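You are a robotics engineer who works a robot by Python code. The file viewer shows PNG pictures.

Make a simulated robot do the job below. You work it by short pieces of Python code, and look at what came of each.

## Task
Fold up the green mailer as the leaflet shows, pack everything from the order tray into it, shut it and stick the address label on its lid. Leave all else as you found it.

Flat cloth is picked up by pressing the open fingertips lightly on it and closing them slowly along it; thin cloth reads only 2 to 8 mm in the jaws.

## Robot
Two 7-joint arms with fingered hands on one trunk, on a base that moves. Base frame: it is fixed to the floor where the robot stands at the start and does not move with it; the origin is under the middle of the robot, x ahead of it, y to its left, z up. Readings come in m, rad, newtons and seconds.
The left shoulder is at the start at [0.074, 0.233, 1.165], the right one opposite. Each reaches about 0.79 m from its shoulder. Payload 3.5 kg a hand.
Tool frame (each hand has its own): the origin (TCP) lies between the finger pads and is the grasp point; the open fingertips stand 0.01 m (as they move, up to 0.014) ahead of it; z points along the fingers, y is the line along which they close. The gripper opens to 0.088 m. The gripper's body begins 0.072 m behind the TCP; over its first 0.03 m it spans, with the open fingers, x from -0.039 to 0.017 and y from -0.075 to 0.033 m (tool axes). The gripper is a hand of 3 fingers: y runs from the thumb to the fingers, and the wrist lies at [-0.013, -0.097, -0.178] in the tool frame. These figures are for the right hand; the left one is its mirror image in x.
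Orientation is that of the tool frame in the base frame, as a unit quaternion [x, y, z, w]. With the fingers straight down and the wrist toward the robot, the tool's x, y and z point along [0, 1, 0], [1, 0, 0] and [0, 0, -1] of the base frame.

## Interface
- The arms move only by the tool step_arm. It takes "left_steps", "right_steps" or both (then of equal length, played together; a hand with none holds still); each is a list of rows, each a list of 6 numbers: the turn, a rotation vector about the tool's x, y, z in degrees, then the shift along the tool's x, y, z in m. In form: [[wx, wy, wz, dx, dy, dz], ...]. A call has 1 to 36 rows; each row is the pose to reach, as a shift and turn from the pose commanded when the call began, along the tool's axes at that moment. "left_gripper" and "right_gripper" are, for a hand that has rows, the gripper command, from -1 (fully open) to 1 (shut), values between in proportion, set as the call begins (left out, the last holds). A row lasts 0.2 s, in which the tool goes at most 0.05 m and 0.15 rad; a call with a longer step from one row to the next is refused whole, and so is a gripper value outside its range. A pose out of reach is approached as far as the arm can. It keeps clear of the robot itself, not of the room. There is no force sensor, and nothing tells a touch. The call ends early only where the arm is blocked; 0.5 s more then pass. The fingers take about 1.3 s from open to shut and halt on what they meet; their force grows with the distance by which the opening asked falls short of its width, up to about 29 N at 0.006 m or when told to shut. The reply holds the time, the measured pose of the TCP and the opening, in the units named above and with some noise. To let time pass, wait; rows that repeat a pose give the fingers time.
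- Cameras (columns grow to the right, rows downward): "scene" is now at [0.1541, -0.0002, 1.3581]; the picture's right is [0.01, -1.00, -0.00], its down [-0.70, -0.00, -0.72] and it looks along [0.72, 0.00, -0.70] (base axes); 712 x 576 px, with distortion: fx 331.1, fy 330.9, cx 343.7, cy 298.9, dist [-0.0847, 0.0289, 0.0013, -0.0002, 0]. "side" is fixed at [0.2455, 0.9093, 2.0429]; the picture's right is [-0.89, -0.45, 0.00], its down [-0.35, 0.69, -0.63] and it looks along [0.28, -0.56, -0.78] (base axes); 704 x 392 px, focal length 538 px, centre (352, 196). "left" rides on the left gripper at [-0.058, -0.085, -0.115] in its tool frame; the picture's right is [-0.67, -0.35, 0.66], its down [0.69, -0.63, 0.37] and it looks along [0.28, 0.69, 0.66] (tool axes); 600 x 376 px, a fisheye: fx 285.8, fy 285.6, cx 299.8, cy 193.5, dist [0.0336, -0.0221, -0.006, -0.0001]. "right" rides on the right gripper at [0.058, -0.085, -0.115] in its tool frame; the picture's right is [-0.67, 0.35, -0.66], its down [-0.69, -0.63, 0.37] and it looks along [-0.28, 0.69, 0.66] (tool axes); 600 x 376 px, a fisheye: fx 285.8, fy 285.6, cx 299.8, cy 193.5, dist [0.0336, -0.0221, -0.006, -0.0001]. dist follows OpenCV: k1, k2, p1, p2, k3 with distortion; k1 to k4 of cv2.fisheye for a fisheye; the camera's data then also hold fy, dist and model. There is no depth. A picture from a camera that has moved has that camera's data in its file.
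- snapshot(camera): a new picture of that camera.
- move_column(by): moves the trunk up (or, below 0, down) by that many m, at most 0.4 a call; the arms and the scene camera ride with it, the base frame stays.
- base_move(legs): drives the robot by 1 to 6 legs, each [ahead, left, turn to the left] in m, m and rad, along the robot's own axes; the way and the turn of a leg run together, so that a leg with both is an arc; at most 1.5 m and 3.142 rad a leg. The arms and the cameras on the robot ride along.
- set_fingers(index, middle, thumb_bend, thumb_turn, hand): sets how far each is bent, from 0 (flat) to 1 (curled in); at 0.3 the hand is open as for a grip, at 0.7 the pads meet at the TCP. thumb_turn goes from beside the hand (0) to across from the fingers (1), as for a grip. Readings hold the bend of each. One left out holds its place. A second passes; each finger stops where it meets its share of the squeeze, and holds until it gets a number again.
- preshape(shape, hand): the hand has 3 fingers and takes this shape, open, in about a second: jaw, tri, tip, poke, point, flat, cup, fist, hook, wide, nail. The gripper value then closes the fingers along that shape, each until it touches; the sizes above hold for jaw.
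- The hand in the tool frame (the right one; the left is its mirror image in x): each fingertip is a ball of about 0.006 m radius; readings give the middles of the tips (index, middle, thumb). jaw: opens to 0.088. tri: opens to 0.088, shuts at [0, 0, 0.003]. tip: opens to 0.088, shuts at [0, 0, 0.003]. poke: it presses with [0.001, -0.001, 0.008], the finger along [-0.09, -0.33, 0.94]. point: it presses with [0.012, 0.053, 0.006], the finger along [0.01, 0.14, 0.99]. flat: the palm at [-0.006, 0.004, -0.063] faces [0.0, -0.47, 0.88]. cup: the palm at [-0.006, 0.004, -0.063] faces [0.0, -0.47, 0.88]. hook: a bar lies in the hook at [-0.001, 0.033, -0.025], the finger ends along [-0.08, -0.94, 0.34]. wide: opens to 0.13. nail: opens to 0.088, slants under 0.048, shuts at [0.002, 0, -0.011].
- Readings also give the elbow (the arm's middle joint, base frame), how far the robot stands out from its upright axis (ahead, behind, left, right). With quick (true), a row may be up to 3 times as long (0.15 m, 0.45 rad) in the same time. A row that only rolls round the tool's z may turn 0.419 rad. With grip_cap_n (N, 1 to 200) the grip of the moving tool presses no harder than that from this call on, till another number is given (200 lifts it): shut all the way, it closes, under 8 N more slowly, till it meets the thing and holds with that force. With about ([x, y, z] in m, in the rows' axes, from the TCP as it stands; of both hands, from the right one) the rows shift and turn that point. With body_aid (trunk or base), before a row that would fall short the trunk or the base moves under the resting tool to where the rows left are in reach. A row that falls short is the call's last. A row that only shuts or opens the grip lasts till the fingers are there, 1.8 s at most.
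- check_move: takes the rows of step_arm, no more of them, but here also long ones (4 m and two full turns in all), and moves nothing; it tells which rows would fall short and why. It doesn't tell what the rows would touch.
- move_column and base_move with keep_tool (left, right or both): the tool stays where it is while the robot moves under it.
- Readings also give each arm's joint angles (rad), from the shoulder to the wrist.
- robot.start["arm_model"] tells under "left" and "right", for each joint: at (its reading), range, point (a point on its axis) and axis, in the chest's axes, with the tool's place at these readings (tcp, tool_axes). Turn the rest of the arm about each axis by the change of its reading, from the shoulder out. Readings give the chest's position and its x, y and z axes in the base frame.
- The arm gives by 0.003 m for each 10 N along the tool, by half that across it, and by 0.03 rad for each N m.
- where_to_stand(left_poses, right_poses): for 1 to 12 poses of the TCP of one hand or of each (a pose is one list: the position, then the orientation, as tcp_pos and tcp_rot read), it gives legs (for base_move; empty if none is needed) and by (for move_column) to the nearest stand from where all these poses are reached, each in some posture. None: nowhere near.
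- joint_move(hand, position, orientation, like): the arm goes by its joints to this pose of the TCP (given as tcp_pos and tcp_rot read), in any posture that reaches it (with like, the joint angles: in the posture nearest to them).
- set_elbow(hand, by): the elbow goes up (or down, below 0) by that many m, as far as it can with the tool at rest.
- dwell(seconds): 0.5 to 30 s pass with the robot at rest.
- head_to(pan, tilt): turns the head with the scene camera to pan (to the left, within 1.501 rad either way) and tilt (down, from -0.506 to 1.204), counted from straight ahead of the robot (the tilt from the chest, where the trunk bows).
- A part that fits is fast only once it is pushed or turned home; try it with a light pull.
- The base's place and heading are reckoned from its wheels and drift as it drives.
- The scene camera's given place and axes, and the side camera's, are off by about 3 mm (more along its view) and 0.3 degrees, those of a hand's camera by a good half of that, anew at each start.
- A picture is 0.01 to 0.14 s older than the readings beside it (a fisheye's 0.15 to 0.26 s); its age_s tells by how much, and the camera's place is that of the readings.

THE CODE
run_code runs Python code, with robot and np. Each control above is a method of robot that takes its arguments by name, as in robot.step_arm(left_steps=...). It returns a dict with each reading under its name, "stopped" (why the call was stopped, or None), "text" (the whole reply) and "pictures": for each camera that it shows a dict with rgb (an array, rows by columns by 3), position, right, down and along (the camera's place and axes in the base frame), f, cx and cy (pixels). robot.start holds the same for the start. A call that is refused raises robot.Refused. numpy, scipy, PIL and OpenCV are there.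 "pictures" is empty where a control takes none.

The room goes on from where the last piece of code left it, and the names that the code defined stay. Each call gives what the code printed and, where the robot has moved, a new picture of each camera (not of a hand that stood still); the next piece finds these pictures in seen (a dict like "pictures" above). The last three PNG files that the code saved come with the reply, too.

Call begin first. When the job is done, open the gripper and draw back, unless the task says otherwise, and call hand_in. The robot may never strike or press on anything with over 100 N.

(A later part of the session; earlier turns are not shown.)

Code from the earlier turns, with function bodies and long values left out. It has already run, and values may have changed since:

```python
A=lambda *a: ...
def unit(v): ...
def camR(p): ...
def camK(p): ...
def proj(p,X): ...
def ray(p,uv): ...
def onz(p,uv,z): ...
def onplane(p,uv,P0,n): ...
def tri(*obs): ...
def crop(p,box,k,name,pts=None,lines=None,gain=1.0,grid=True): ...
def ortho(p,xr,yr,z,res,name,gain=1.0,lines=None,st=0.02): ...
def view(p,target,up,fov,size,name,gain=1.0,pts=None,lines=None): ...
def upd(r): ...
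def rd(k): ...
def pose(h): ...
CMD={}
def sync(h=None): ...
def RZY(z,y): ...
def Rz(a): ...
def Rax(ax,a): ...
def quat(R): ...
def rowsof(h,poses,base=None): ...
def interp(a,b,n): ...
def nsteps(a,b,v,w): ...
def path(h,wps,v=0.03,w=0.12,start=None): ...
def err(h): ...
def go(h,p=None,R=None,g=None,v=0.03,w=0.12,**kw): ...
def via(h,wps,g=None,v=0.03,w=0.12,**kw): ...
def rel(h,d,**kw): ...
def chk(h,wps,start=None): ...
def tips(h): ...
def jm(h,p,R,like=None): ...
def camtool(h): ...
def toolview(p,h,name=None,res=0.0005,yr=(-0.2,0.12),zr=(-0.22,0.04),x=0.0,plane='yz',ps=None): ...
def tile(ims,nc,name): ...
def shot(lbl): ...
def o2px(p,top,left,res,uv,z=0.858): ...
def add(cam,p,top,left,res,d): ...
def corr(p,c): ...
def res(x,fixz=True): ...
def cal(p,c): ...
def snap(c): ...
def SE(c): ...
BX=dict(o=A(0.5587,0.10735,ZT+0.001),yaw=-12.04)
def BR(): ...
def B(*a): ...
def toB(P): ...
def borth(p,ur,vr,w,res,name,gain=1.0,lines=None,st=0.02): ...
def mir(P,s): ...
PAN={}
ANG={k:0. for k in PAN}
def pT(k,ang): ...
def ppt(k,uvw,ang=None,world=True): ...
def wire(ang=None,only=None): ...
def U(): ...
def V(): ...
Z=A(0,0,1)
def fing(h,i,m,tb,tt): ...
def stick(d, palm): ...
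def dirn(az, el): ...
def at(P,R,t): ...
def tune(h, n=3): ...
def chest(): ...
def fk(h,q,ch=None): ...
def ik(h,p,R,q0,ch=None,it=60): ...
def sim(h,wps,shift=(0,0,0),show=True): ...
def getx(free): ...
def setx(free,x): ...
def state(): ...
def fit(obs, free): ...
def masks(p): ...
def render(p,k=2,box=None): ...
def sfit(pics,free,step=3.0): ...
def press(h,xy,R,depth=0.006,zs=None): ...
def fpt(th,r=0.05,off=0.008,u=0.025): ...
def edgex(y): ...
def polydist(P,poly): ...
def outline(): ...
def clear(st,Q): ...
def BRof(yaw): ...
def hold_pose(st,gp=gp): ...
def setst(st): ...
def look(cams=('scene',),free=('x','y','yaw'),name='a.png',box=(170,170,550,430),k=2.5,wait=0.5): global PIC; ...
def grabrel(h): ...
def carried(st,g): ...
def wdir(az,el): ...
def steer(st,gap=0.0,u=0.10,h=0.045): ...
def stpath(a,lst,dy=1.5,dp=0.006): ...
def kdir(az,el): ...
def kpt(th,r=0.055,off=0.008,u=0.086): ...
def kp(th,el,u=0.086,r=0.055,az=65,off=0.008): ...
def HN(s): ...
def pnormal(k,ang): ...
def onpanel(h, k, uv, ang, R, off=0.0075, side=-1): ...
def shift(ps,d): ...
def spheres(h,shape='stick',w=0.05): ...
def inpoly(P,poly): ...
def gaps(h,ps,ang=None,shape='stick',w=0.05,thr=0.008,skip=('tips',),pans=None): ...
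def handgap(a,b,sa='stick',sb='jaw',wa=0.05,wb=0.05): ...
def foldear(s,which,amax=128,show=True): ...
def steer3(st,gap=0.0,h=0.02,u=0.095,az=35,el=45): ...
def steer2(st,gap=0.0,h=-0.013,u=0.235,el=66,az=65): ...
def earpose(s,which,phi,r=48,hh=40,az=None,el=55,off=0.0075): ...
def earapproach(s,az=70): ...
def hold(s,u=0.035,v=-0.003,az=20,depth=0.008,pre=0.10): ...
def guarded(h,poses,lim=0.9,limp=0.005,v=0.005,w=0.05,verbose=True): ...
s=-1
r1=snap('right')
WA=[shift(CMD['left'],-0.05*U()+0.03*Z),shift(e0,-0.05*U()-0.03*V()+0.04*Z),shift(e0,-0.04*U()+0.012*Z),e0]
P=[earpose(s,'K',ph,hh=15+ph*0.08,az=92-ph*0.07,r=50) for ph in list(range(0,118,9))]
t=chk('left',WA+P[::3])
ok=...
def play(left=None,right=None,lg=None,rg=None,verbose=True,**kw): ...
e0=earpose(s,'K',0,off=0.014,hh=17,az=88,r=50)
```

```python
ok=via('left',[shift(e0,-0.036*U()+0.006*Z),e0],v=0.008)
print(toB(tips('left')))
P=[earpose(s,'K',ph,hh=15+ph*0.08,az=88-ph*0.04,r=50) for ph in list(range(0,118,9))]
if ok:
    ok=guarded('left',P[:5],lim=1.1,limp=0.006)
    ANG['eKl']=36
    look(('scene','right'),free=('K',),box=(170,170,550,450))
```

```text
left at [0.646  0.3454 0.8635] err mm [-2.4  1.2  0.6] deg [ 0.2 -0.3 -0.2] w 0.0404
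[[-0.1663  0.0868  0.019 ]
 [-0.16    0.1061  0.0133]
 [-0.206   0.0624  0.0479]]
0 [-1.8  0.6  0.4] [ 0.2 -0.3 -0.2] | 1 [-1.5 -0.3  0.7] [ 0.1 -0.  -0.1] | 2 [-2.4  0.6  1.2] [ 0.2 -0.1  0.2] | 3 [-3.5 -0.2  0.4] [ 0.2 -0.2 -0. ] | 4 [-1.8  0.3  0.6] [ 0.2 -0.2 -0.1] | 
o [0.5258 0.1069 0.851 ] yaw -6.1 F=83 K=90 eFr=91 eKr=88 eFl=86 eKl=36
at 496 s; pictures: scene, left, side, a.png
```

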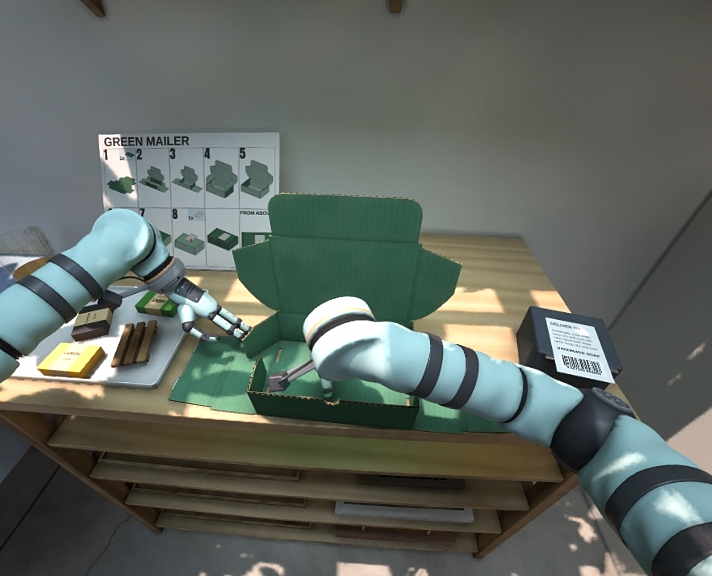

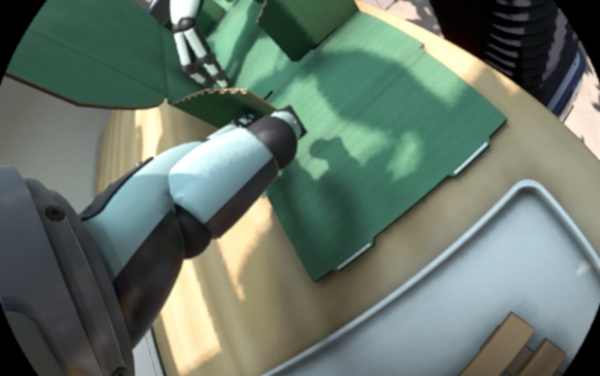

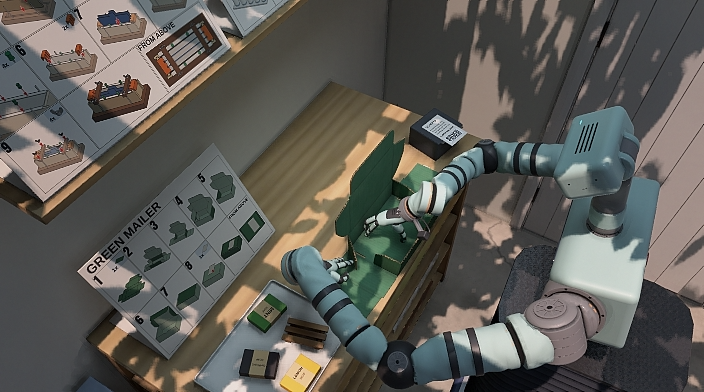

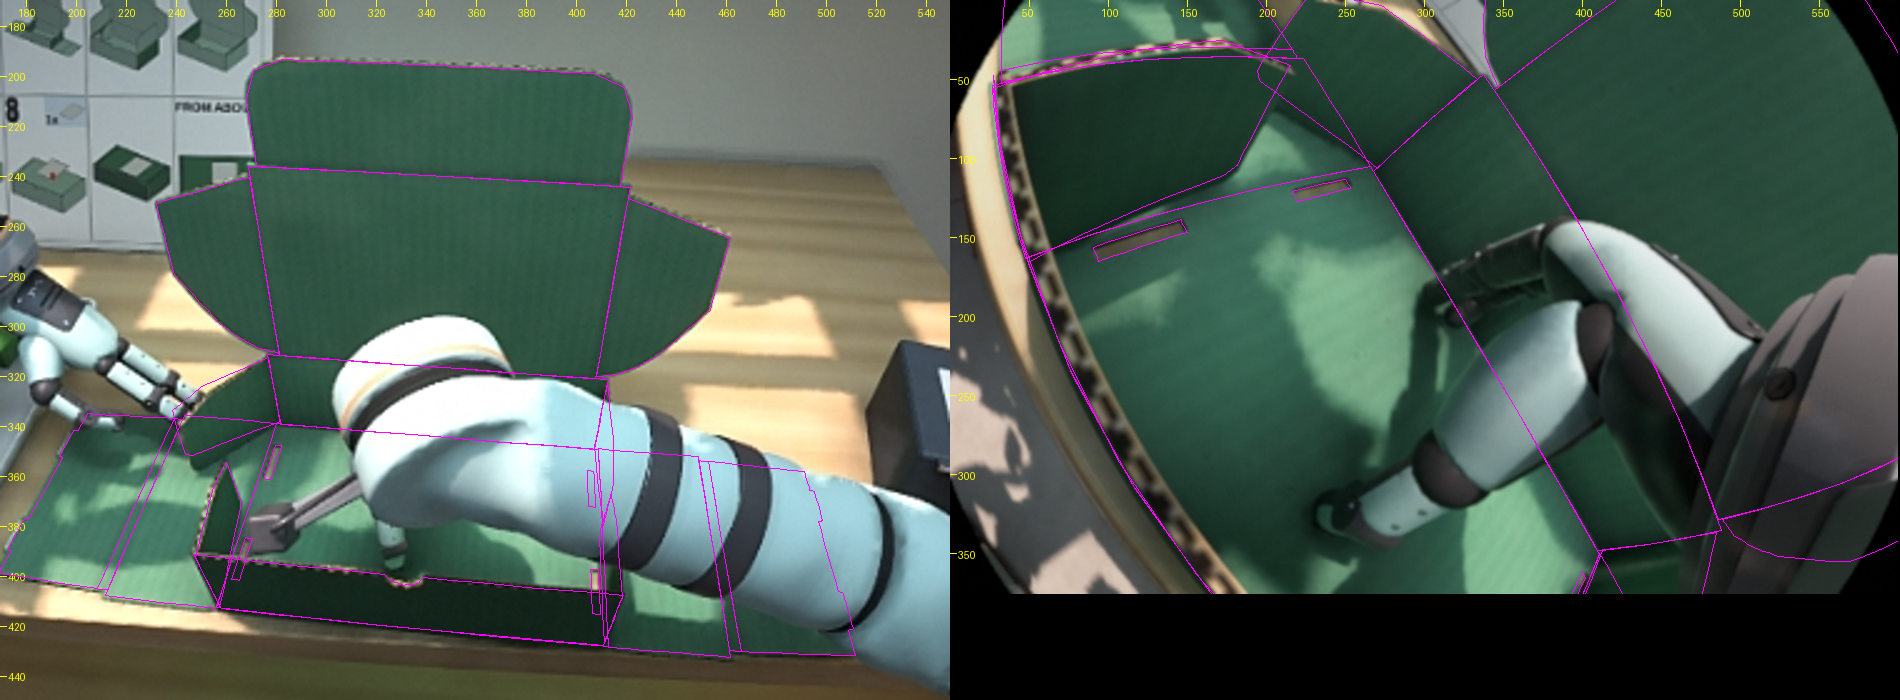

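```python
ok=guarded('left',P[5:]+[earpose(s,'K',122,hh=24,az=83,r=50)],lim=1.1,limp=0.006)
r1=snap('right')
via('left',[earpose(s,'K',ph,hh=24,az=84,r=50) for ph in (100,80,62)],v=0.008)
ANG['eKl']=88
look(('scene','right'),free=('K',),box=(170,170,550,450),wait=1)
crop(r1,(0,0,400,300),2.5,'b.png',lines=wire({'eKl':128}));
```

```text
0 [-2.9  0.8  0.4] [-0.  -0.   0.1] | 1 [-1.8  2.   0.1] [ 0.1 -0.2 -0.3] | 2 [-2.7  4.3  0.6] [-0.  -0.1  0.1] | 3 [-1.8  1.5 -1. ] [-0.1 -0.1 -0.3] | 4 [-2.   0.2  0.4] [-0.  -0.1 -0.2] | 5 [-2.3  1.2 -0.3] [-0.1 -0.1  0.1] | 6 [-0.8 -0.5  0.6] [-0.1 -0.1 -0.2] | 7 [-2.   0.9  0.6] [ 0.1 -0.1 -0.3] | 8 [-1.9 -0.4 -0.1] [-0.  -0.  -0.3] | 9 [-2.1  0.   1.4] [-0.1 -0.1 -0. ] | 
left at [0.5755 0.3343 0.8729] err mm [-0.9  1.1  1.9] deg [-0.   0.   0.1] w 0.0405
o [0.5258 0.1069 0.851 ] yaw -6.1 F=83 K=87 eFr=91 eKr=88 eFl=86 eKl=88
at 511 s; pictures: scene, left, side, a.png, b.png
```

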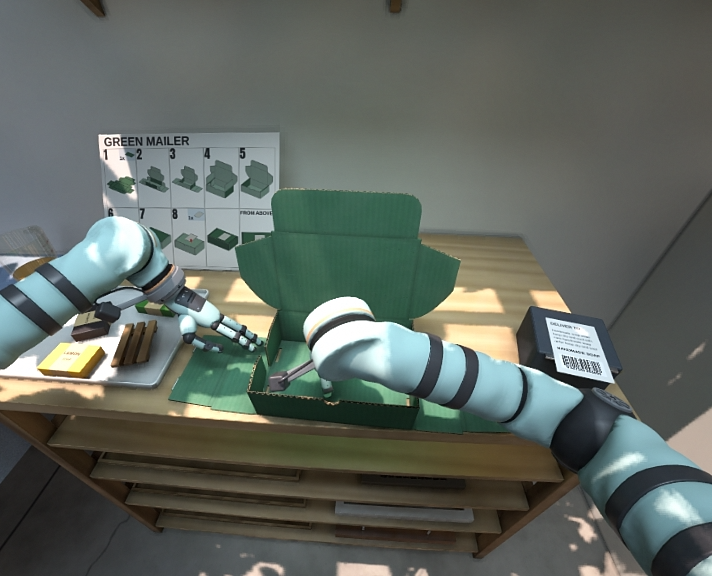

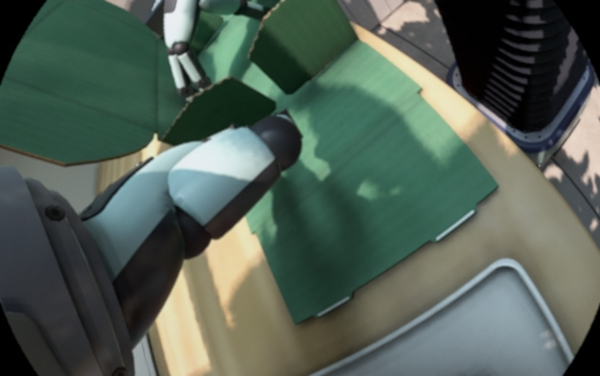

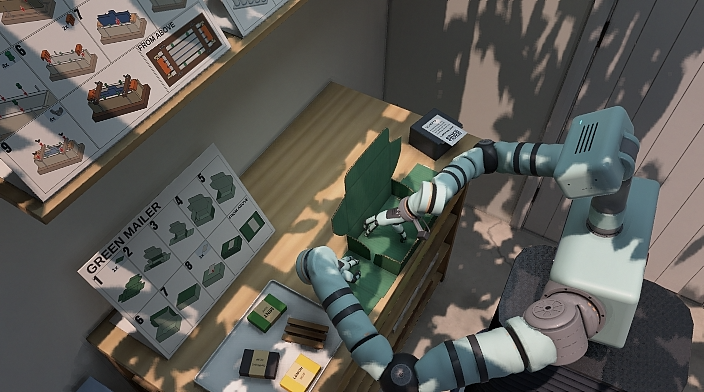

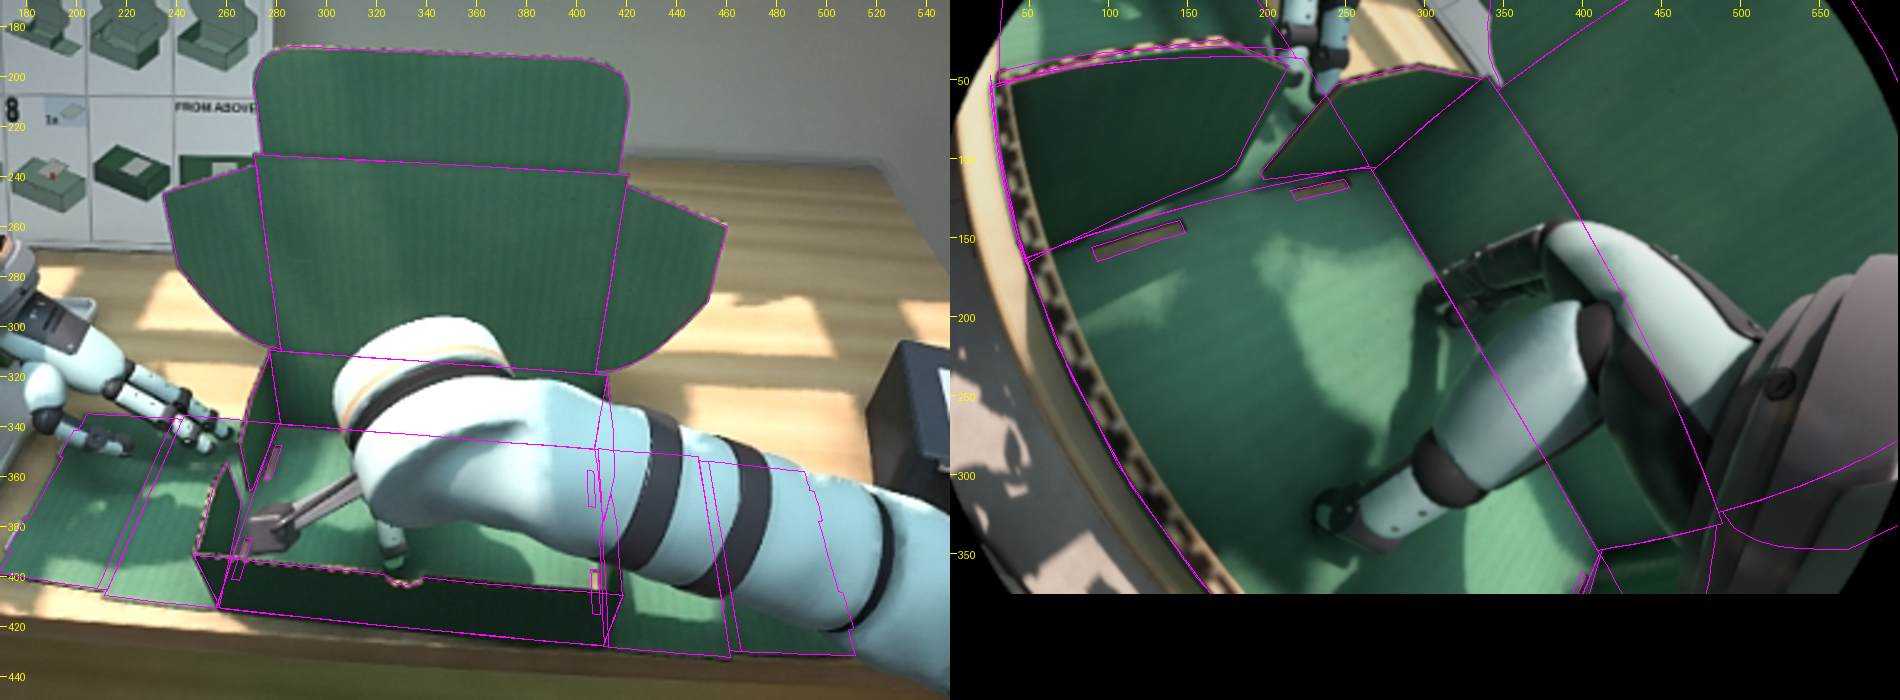

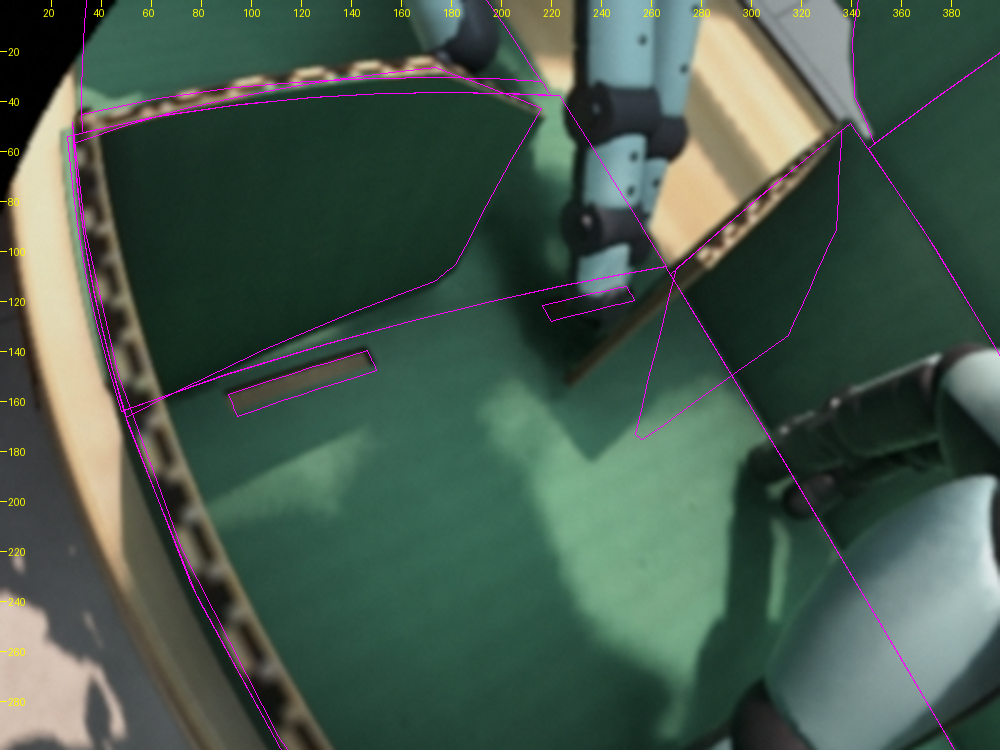

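```python
names=['snap','SE','cal','tune','play','sim','fk','ik','guarded','fing','stick','dirn','wdir','at','shift','tp','tm','tmL','HN','press','BR','U','V','B','toB','pT','ppt','pnormal','onpanel','earpose','wire','fit','sfit','look','spheres','gaps','handgap','hold','hold_pose','steer2','steer3','stpath','clear','outline','setst','borth','tile','edgex']
look(cams=('scene','side','left','right'),free=(),wait=0,box=(170,170,550,450))
crop(PIC['scene'],(0,0,712,576),2,'b.png')
print(robot.start['text'][:3000])
```

```text
time: 0.0
left_tcp_pos: [0.4431, 0.1405, 1.1474]
left_tcp_rot: [0.706, 0.708, 0.0, 0.0]
left_grip_width: 0.0877
left_shape: jaw
left_bend: [0.3, 0.3, 0.3, 0.97]
left_fingertips: [[-0.005, 0.0483, 0.0029], [0.0091, 0.0506, 0.0029], [0.0001, -0.0497, 0.0017]]
left_joint angles: [1.831, 1.222, -1.035, 2.178, 2.091, -1.99, 2.026]
left_elbow: [0.2831, 0.4281, 1.2653]
right_tcp_pos: [0.3984, -0.2686, 1.0964]
right_tcp_rot: [0.707, 0.707, -0.001, 0.0]
right_grip_width: 0.0873
right_shape: jaw
right_bend: [0.3, 0.3, 0.3, 0.97]
right_fingertips: [[0.0042, 0.0492, 0.0022], [-0.0093, 0.05, 0.003], [0.0, -0.05, 0.0005]]
right_joint angles: [0.949, 1.6, -0.262, 2.407, 2.026, -1.854, 1.682]
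right_elbow: [0.1647, -0.5227, 1.1946]
trunk travel left (down, up): [-0.225, 0.23]
robot x, y, heading: [-0.0007, 0.0046, 0.003]
stands out: [0.507, 0.23, 0.492, 0.586]
chest position: [0.0154, -0.0006, 1.1476]
chest axes: [[0.9898, 0.0001, -0.1424], [0.0, 1.0, 0.0005], [0.1424, -0.0005, 0.9898]]
head pan, tilt: [0.005, 0.627]
at 513 s; pictures: a.png, b.png
```

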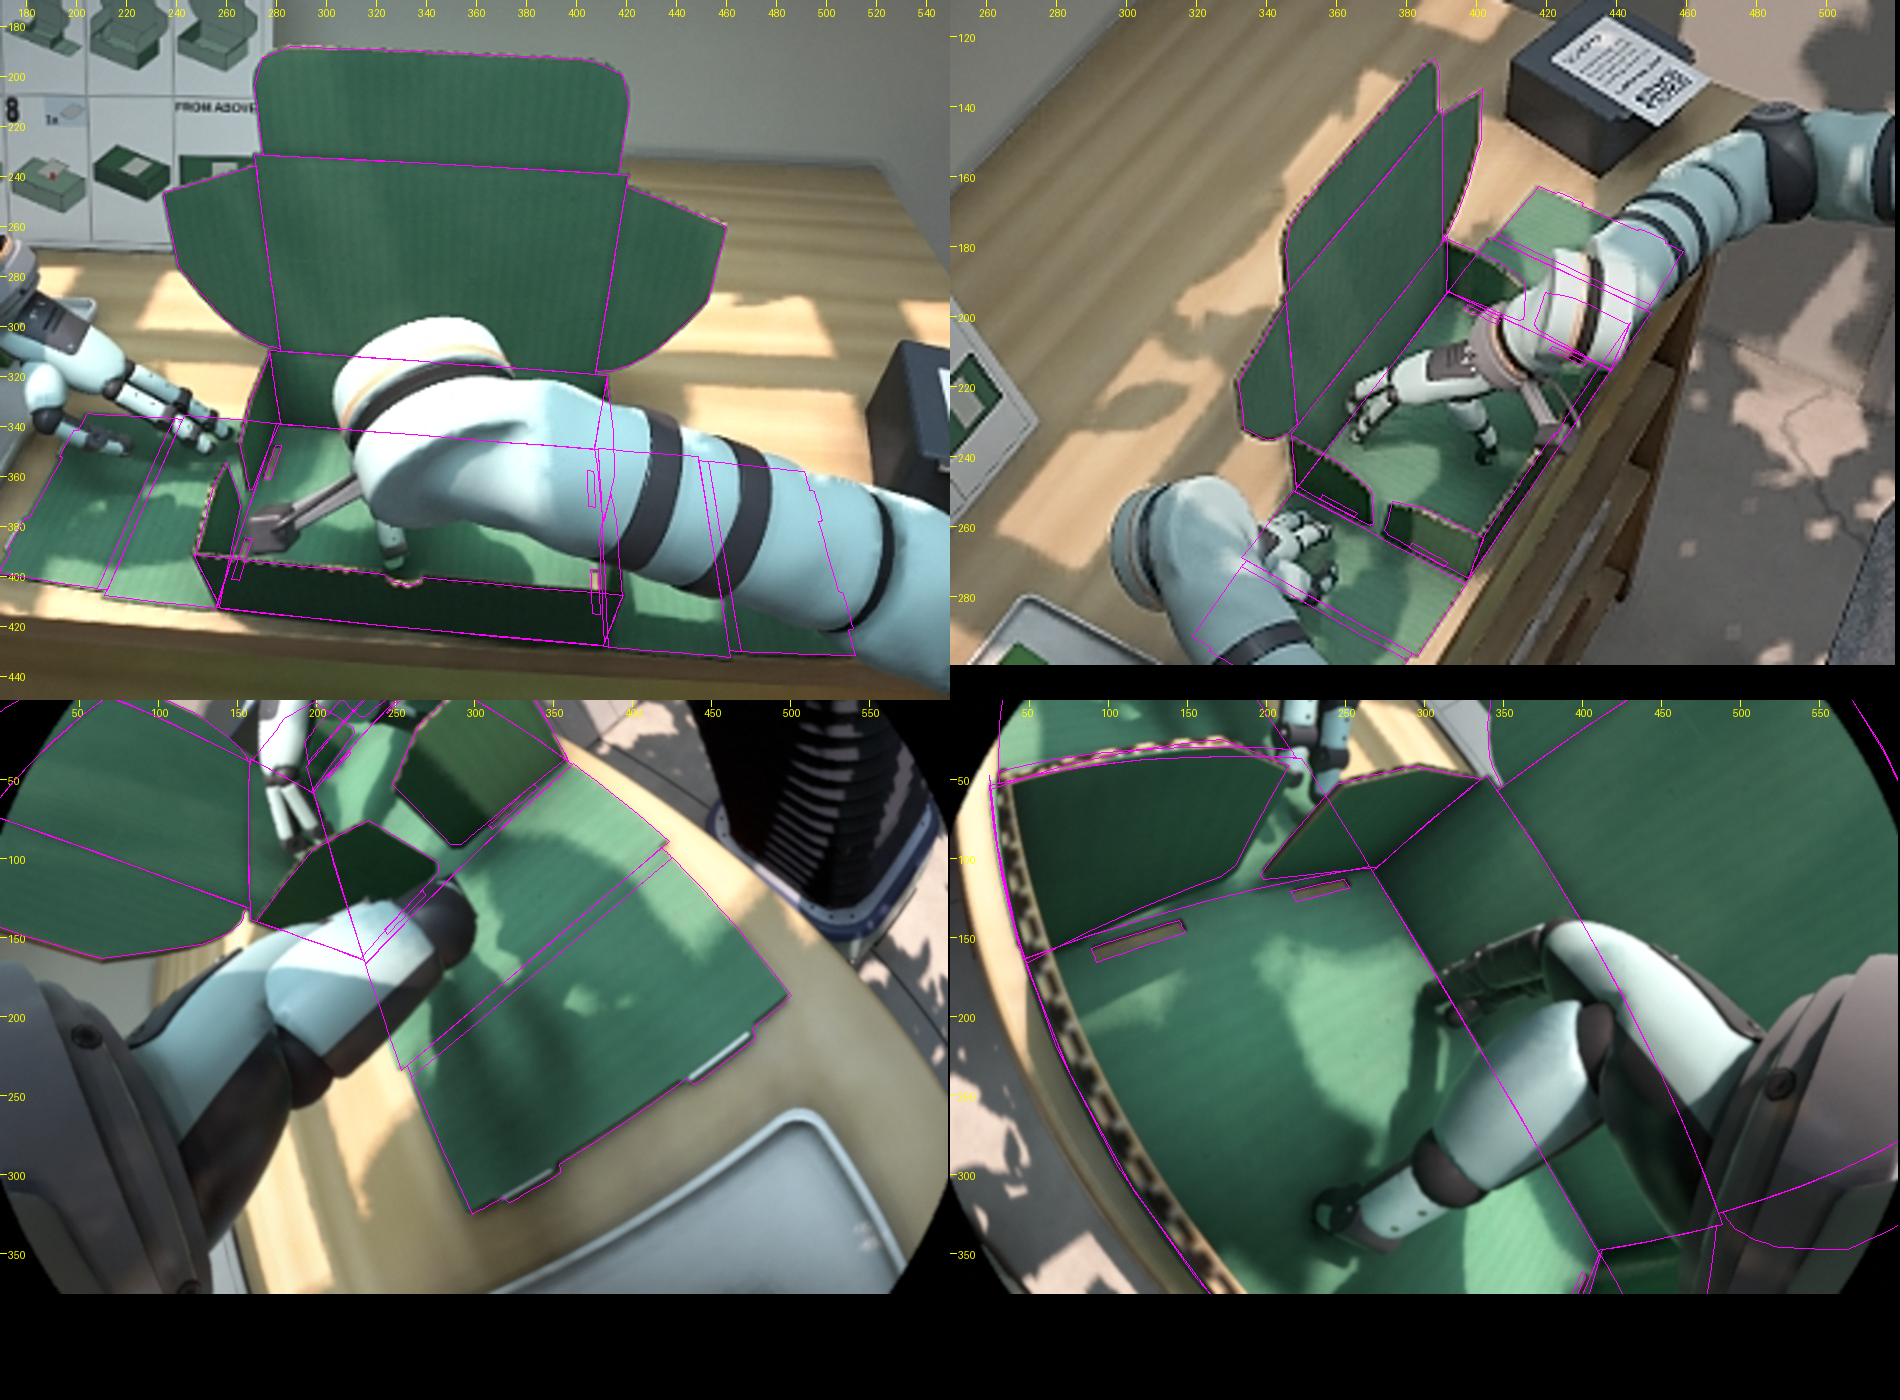

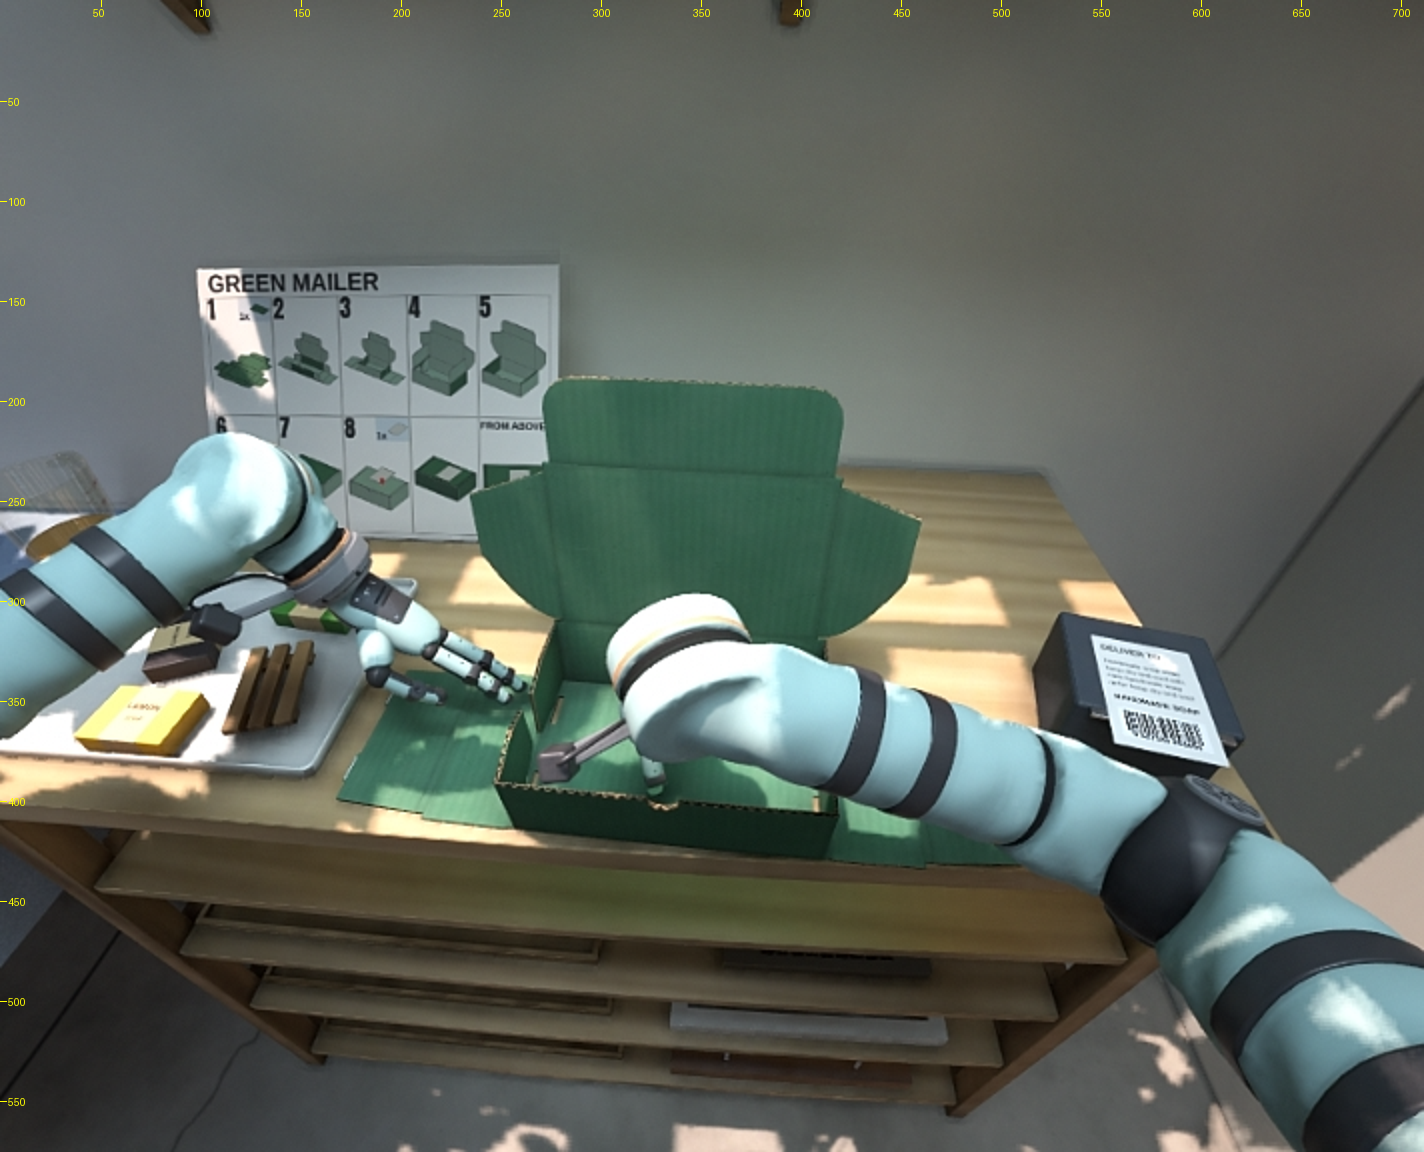

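```python
p,R=CMD['left']
via('left',[(p-U()*0.03+Z*0.02,R),(p-U()*0.05+Z*0.10-V()*0.05,R)])
def sang(s,sig,phi):
    k='r' if s>0 else 'l'; return {'S'+k:sig,'R'+k:phi/2,'I'+k:phi/2}
def sidepad(s,sig,phi,v=-63,r=35,az=35,el=0,off=0.0075):
    k='r' if s>0 else 'l'
    return onpanel(HN(s),'I'+k,(s*(192.5+r),v),sang(s,sig,phi),stick(dirn(s*az,el),-Z),off)
st0=(BX['o'][0],BX['o'][1],BX['yaw'])
setst((0.474,0.107,-6.1))
print('overhang',[round(edgex(q[1])-q[0],3) for q in B(A([[-.2275,-.07,0],[-.116,-.0745,0],[.116,-.0745,0],[.26,-.07,0]]))])
for az,el in((35,0),(25,0),(45,0),(35,10)):
    W=[sidepad(-1,0,0,v=-60,az=az,el=el,off=0.013),sidepad(-1,20,12,v=-50,az=az,el=el),sidepad(-1,55,35,v=-35,az=50,el=10),sidepad(-1,90,60,v=-35,az=60,el=20)]
    print(az,el,gaps('left',W[0],sang(-1,0,0),skip=(),thr=0.01))
    for sh in (0,-0.07):
        print('shift',sh); sim('left',[shift(W[0],(-0.04,0,0.1))]+W,shift=(sh,0,0))
setst(st0)
```

```text
left at [0.53   0.3898 0.9724] err mm [-2.   1.6  1.4] deg [-0.1 -0.2 -0.1] w 0.0406
overhang [np.float64(0.02), np.float64(0.031), np.float64(0.044), np.float64(0.048)]
35 0 ['tips/Il 8', 'tips/table -6']
shift 0
 q [-0.5   0.92  0.24  2.34  2.33 -0.46 -1.24] miss 0.000 margin 0.18 elbow [-0.05  0.58  0.95]
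 q [-0.26  0.71  0.03  1.99  2.35 -0.63 -1.42] miss 0.000 margin 0.52 elbow [-0.01  0.54  0.87]
 q [-0.26  0.87  0.04  2.14  2.28 -0.46 -1.27] miss 0.000 margin 0.38 elbow [-0.    0.57  0.91]
 q [-0.01  1.36 -0.07  2.23  2.3  -0.44 -0.93] miss 0.000 margin 0.29 elbow [0.09 0.64 1.01]
 q [ 0.68  1.53 -0.69  2.31  1.99 -0.4  -0.47] miss 0.000 margin 0.21 elbow [0.18 0.63 1.07]
shift -0.07
 q [-0.21  1.01  0.1   2.18  2.22 -0.4  -1.07] miss 0.000 margin 0.33 elbow [-0.05  0.6   0.93]
 q [-0.03  0.73 -0.03  1.83  2.27 -0.62 -1.31] miss 0.000 margin 0.59 elbow [-0.02  0.54  0.86]
 q [-0.    0.89 -0.05  1.96  2.19 -0.47 -1.14] miss 0.000 margin 0.55 elbow [-0.    0.57  0.89]
 q [ 0.32  1.25 -0.25  2.    2.24 -0.58 -0.79] miss 0.000 margin 0.51 elbow [0.08 0.62 0.98]
 q [ 0.76  1.3  -0.63  2.04  2.06 -0.67 -0.45] miss 0.000 margin 0.47 elbow [0.15 0.61 1.02]
25 0 ['tips/Il 8', 'tips/table -5']
shift 0
 q [-0.57  0.93  0.16  2.45  1.91 -0.13 -1.03] miss 0.000 margin 0.06 elbow [-0.07  0.58  0.96]
 q [-0.34  0.58  0.04  2.1   2.04 -0.45 -1.3 ] miss 0.000 margin 0.41 elbow [-0.04  0.51  0.86]
 q [-0.32  0.88 -0.03  2.25  1.81 -0.15 -1.01] miss 0.000 margin 0.26 elbow [-0.02  0.57  0.91]
 q [-0.02  1.26 -0.01  2.23  2.17 -0.54 -0.77] miss 0.000 margin 0.29 elbow [0.09 0.63 0.99]
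 q [ 0.53  1.43 -0.49  2.3   1.92 -0.54 -0.35] miss 0.000 margin 0.22 elbow [0.18 0.63 1.04]
shift -0.07
 q [-0.23  1.39 -0.19  2.32  1.74  0.33 -0.84] miss 0.000 margin 0.19 elbow [-0.01  0.64  1.03]
 q [ 0.07  1.17 -0.54  1.97  1.17  0.34 -0.43] miss 0.000 margin 0.55 elbow [0.02 0.61 0.95]
 q [ 0.    1.13 -0.31  2.09  1.69  0.12 -0.82] miss 0.000 margin 0.42 elbow [0.01 0.61 0.94]
 q [ 0.3   1.18 -0.19  2.    2.16 -0.65 -0.71] miss 0.000 margin 0.51 elbow [0.08 0.61 0.96]
 q [ 0.7   1.24 -0.53  2.04  2.01 -0.75 -0.39] miss 0.000 margin 0.48 elbow [0.15 0.6  1.  ]
45 0 ['tips/Il 8', 'tips/table -6']
shift 0
 q [-0.39  0.94  0.26  2.21  2.51 -0.75 -1.21] miss 0.000 margin 0.31 elbow [-0.02  0.59  0.94]
 q [-0.16  0.75  0.05  1.87  2.47 -0.9  -1.37] miss 0.000 margin 0.39 elbow [0.02 0.55 0.87]
 q [-0.16  0.87  0.08  2.01  2.43 -0.77 -1.23] miss 0.000 margin 0.43 elbow [0.02 0.57 0.9 ]
 q [-0.01  1.31 -0.04  2.23  2.23 -0.49 -0.84] miss 0.000 margin 0.29 elbow [0.09 0.63 1.  ]
 q [ 0.59  1.48 -0.58  2.3   1.95 -0.47 -0.4 ] miss 0.000 margin 0.21 elbow [0.18 0.63 1.06]
shift -0.07
 q [-0.11  1.01  0.1   2.04  2.48 -0.7  -1.16] miss 0.000 margin 0.38 elbow [-0.02  0.6   0.93]
 q [ 0.07  0.78 -0.05  1.68  2.48 -0.88 -1.34] miss 0.000 margin 0.39 elbow [0.01 0.55 0.87]
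 q [ 0.09  0.9  -0.04  1.81  2.43 -0.77 -1.2 ] miss 0.000 margin 0.43 elbow [0.02 0.58 0.89]
 q [ 0.32  1.26 -0.26  2.    2.25 -0.57 -0.8 ] miss 0.000 margin 0.51 elbow [0.08 0.62 0.98]
 q [ 0.77  1.31 -0.64  2.04  2.07 -0.66 -0.46] miss 0.000 margin 0.47 elbow [0.15 0.61 1.02]
35 10 ['middle/Il 4', 'tips/table -6']
shift 0
 q [-0.64  1.22  0.33  2.42  2.22 -0.26 -1.04] miss 0.000 margin 0.10 elbow [-0.03  0.62  1.03]
 q [-0.29  1.02 -0.05  2.12  2.17 -0.36 -1.21] miss 0.000 margin 0.40 elbow [0.   0.6  0.94]
 q [-0.3   1.23 -0.02  2.23  2.14 -0.2  -1.07] miss 0.000 margin 0.28 elbow [0.03 0.63 0.99]
 q [-0.01  1.36 -0.08  2.23  2.31 -0.43 -0.93] miss 0.000 margin 0.29 elbow [0.09 0.64 1.01]
 q [ 0.68  1.53 -0.7   2.31  2.   -0.4  -0.47] miss 0.000 margin 0.21 elbow [0.18 0.63 1.07]
shift -0.07
 q [-0.29  1.37  0.09  2.26  2.13 -0.2  -0.87] miss 0.000 margin 0.25 elbow [-0.02  0.64  1.03]
 q [-0.02  1.04 -0.18  1.95  2.11 -0.38 -1.06] miss 0.000 margin 0.56 elbow [0.   0.6  0.92]
 q [ 0.04  1.25 -0.22  2.06  2.06 -0.24 -0.88] miss 0.000 margin 0.46 elbow [0.02 0.63 0.98]
 q [ 0.32  1.26 -0.26  2.    2.25 -0.57 -0.8 ] miss 0.000 margin 0.51 elbow [0.08 0.62 0.98]
 q [ 0.77  1.31 -0.64  2.04  2.07 -0.66 -0.46] miss 0.000 margin 0.47 elbow [0.15 0.61 1.02]
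at 517 s; pictures: scene, left, side
```

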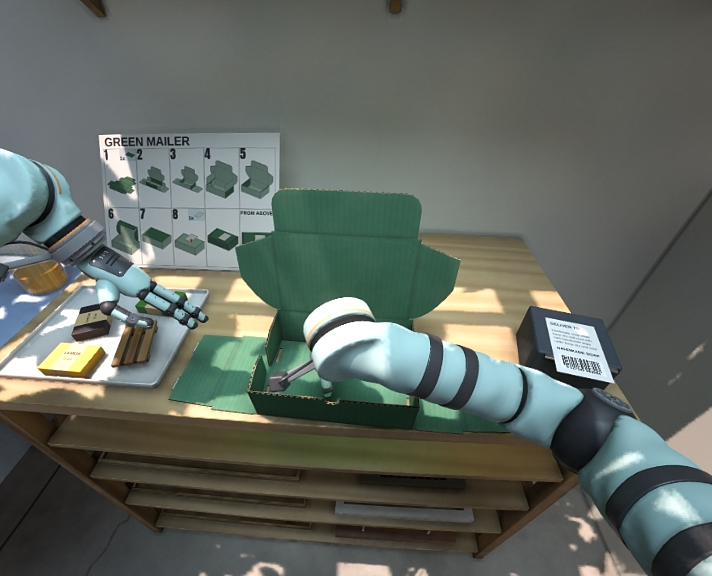

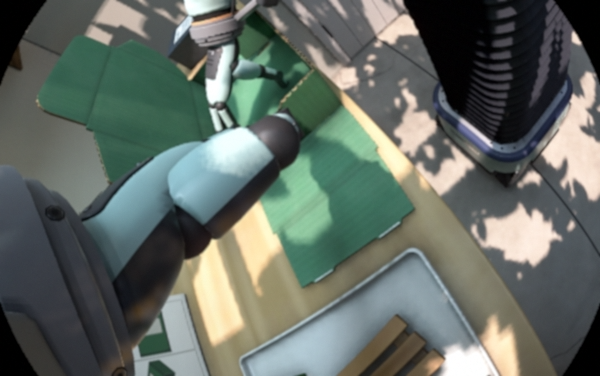

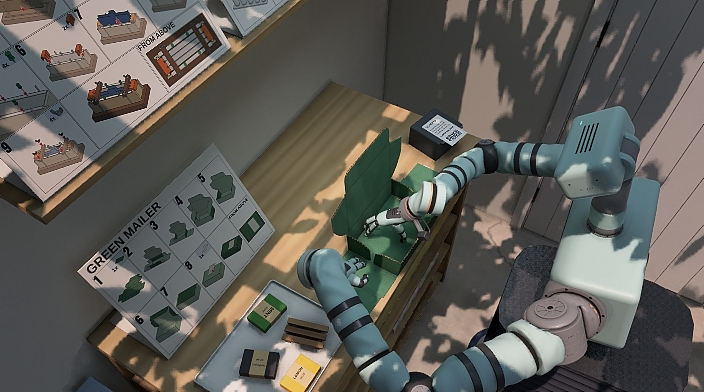

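```python
p,R=CMD['right']
via('right',[(p+Z*0.03,R),(p+Z*0.11+U()*0.05-V()*0.01,R)],v=0.02)
rel('left',(0,0,0.04))
r=upd(robot.base_move(legs=[[-0.06,0.0,0]])); sync(); print(rd('robot x, y, heading'))
look(cams=('scene','side','left','right'),free=('x','y','yaw'),box=(170,170,550,450))
```

```text
right at [0.5231 0.0853 0.9664] err mm [-2.5 -1.5  2.2] deg [ 0.2 -0.1 -0.1] w 0.0811
left at [0.5306 0.3893 1.0133] err mm [-1.4  1.1  2.3] deg [ 0.1 -0.   0.1] w 0.0397
[-0.0535, 0.0996, 0.0]
o [0.5265 0.1071 0.851 ] yaw -6.1 F=83 K=87 eFr=91 eKr=88 eFl=86 eKl=88
at 525 s; pictures: scene, right, left, side, a.png
```

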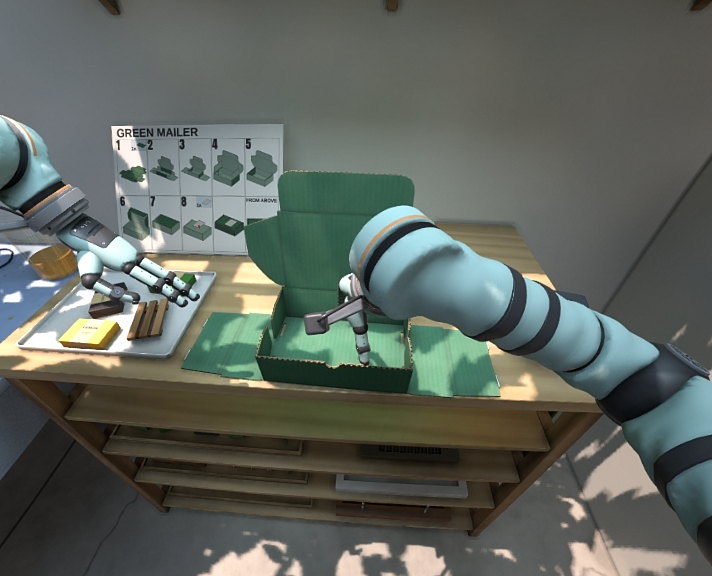

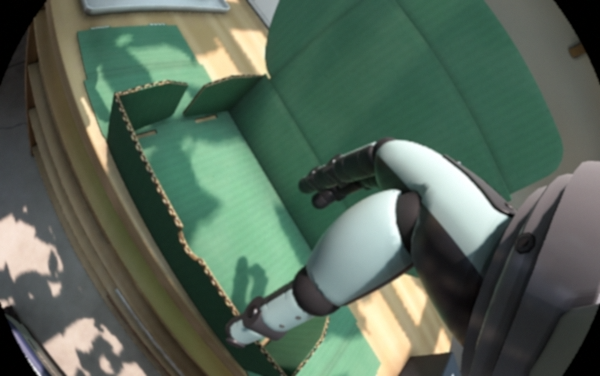

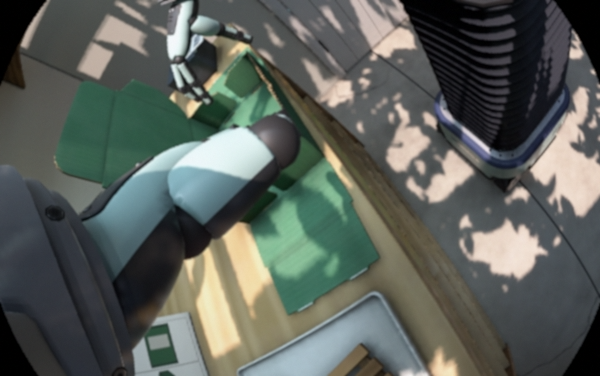

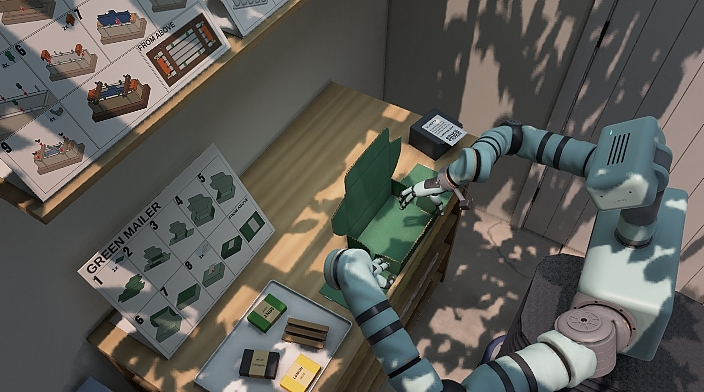

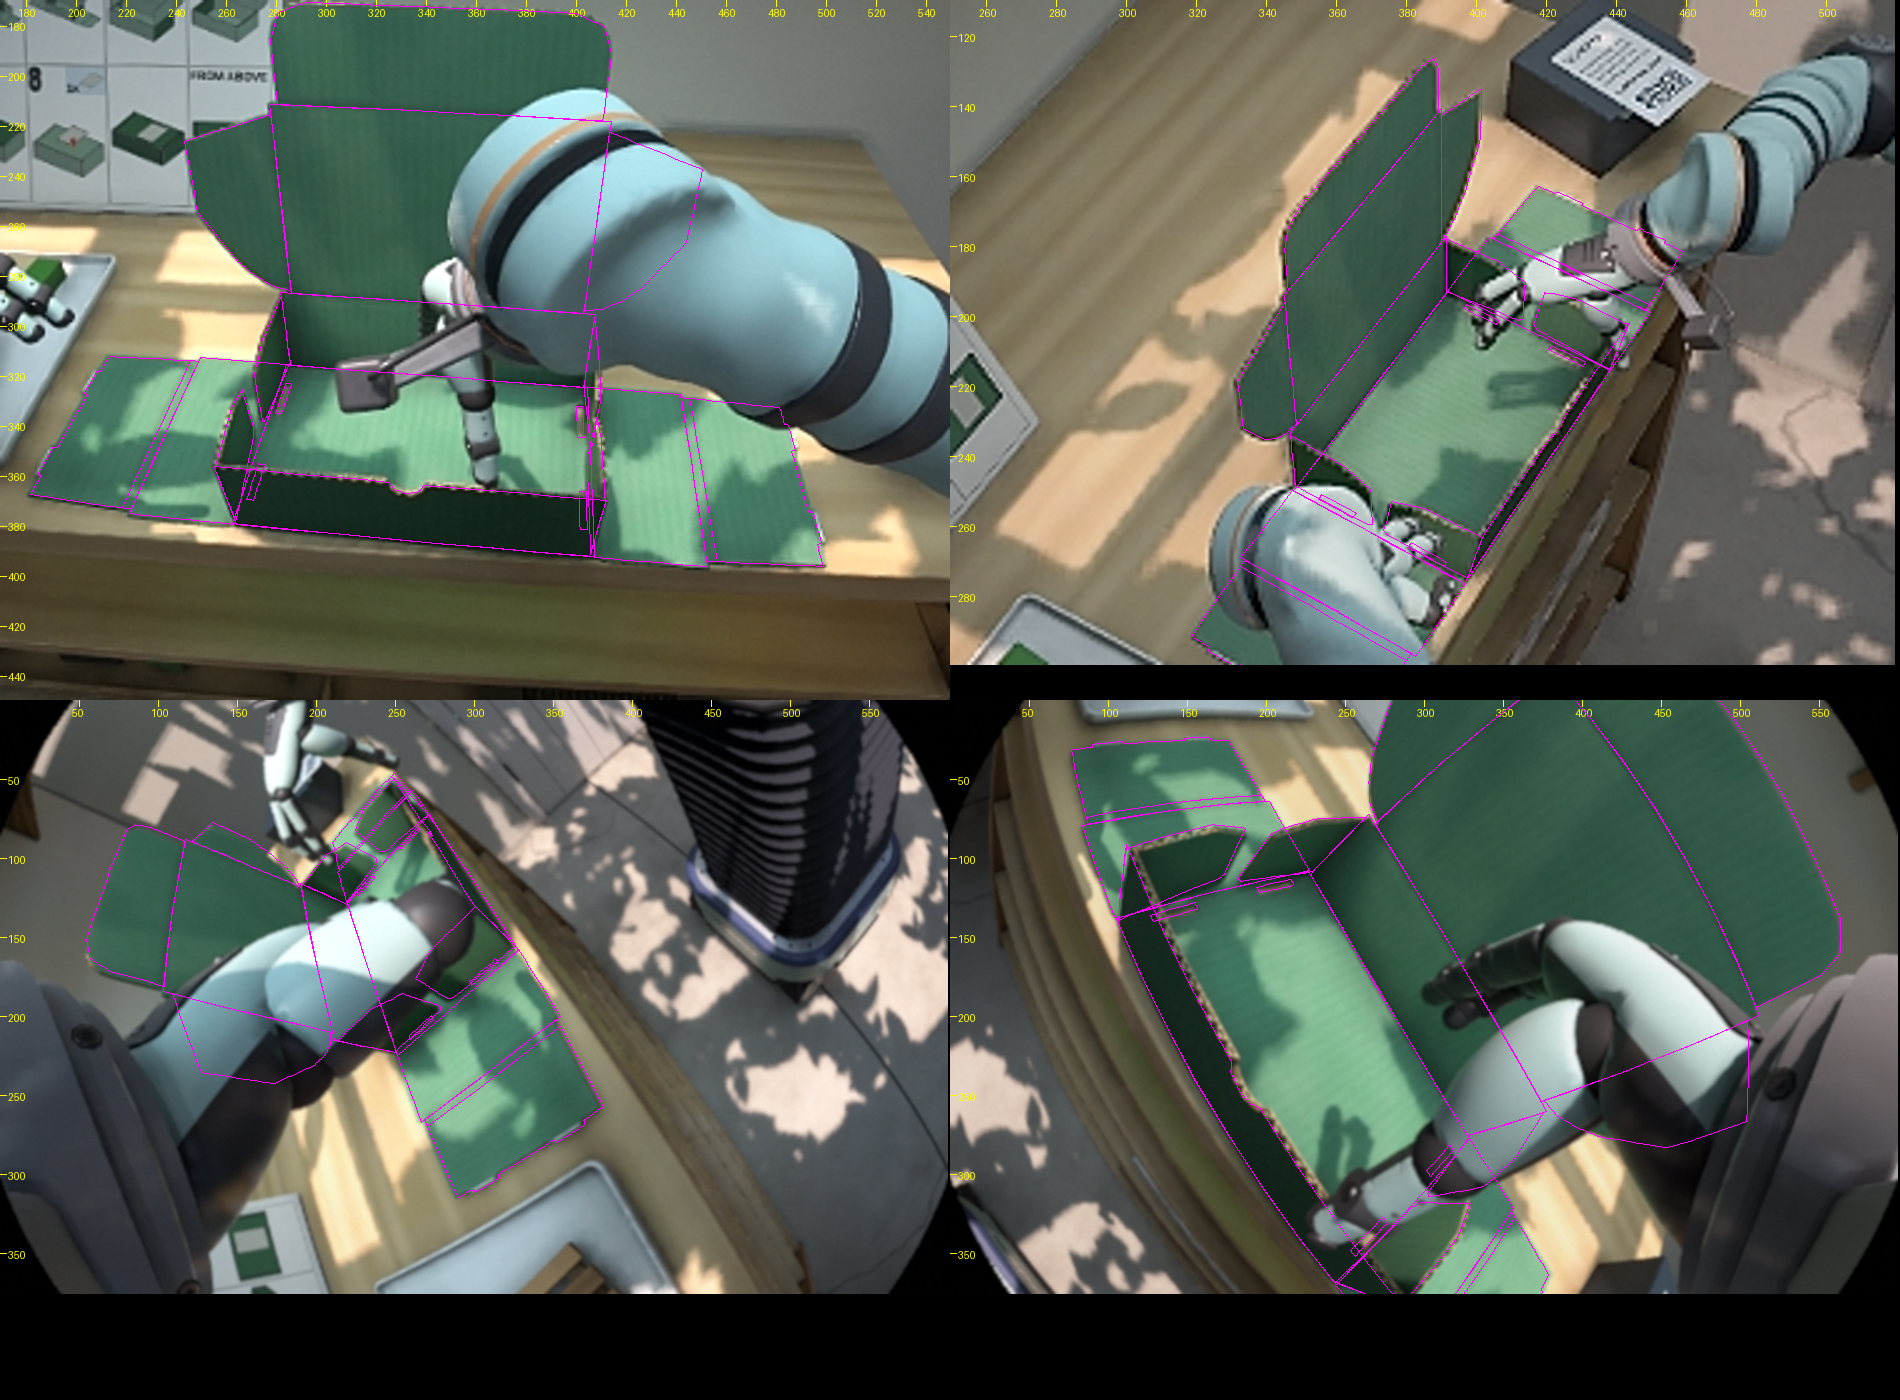

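```python
Rh=RZY(-Z,dirn(35,0))@Rax([1,0,0],-0.8); P=B(0.04,0.006,0)
print(gaps('right',(A(P[0],P[1],0.855),Rh),shape='jaw',w=0.088,thr=0.015,pans=[k for k in PAN if k!='base']))
hold(-1,u=-0.04,v=0.006,az=35,depth=0.004,pre=0.11)
p,R=CMD['right']
d=A(0.471-BX['o'][0],0,0)
go('right',p+d,R,v=0.008); BX['o']=BX['o']+d
look(cams=('scene','side','left','right'),free=('x','y','yaw'),box=(170,170,550,450))
```

```text
['fing/K 10', 'fing/table 7']
right at [0.5275 0.0683 0.8606] err mm [-0.7  1.6  3.4] deg [ 0.4 -0.7 -0.1] w 0.0811
right at [0.4737 0.0672 0.8604] err mm [1.  0.5 3.2] deg [ 0.4 -0.7 -0.1] w 0.0797
o [0.5075 0.1068 0.851 ] yaw -8.2 F=83 K=87 eFr=91 eKr=88 eFl=86 eKl=88
at 534 s; pictures: scene, right, side, a.png
```

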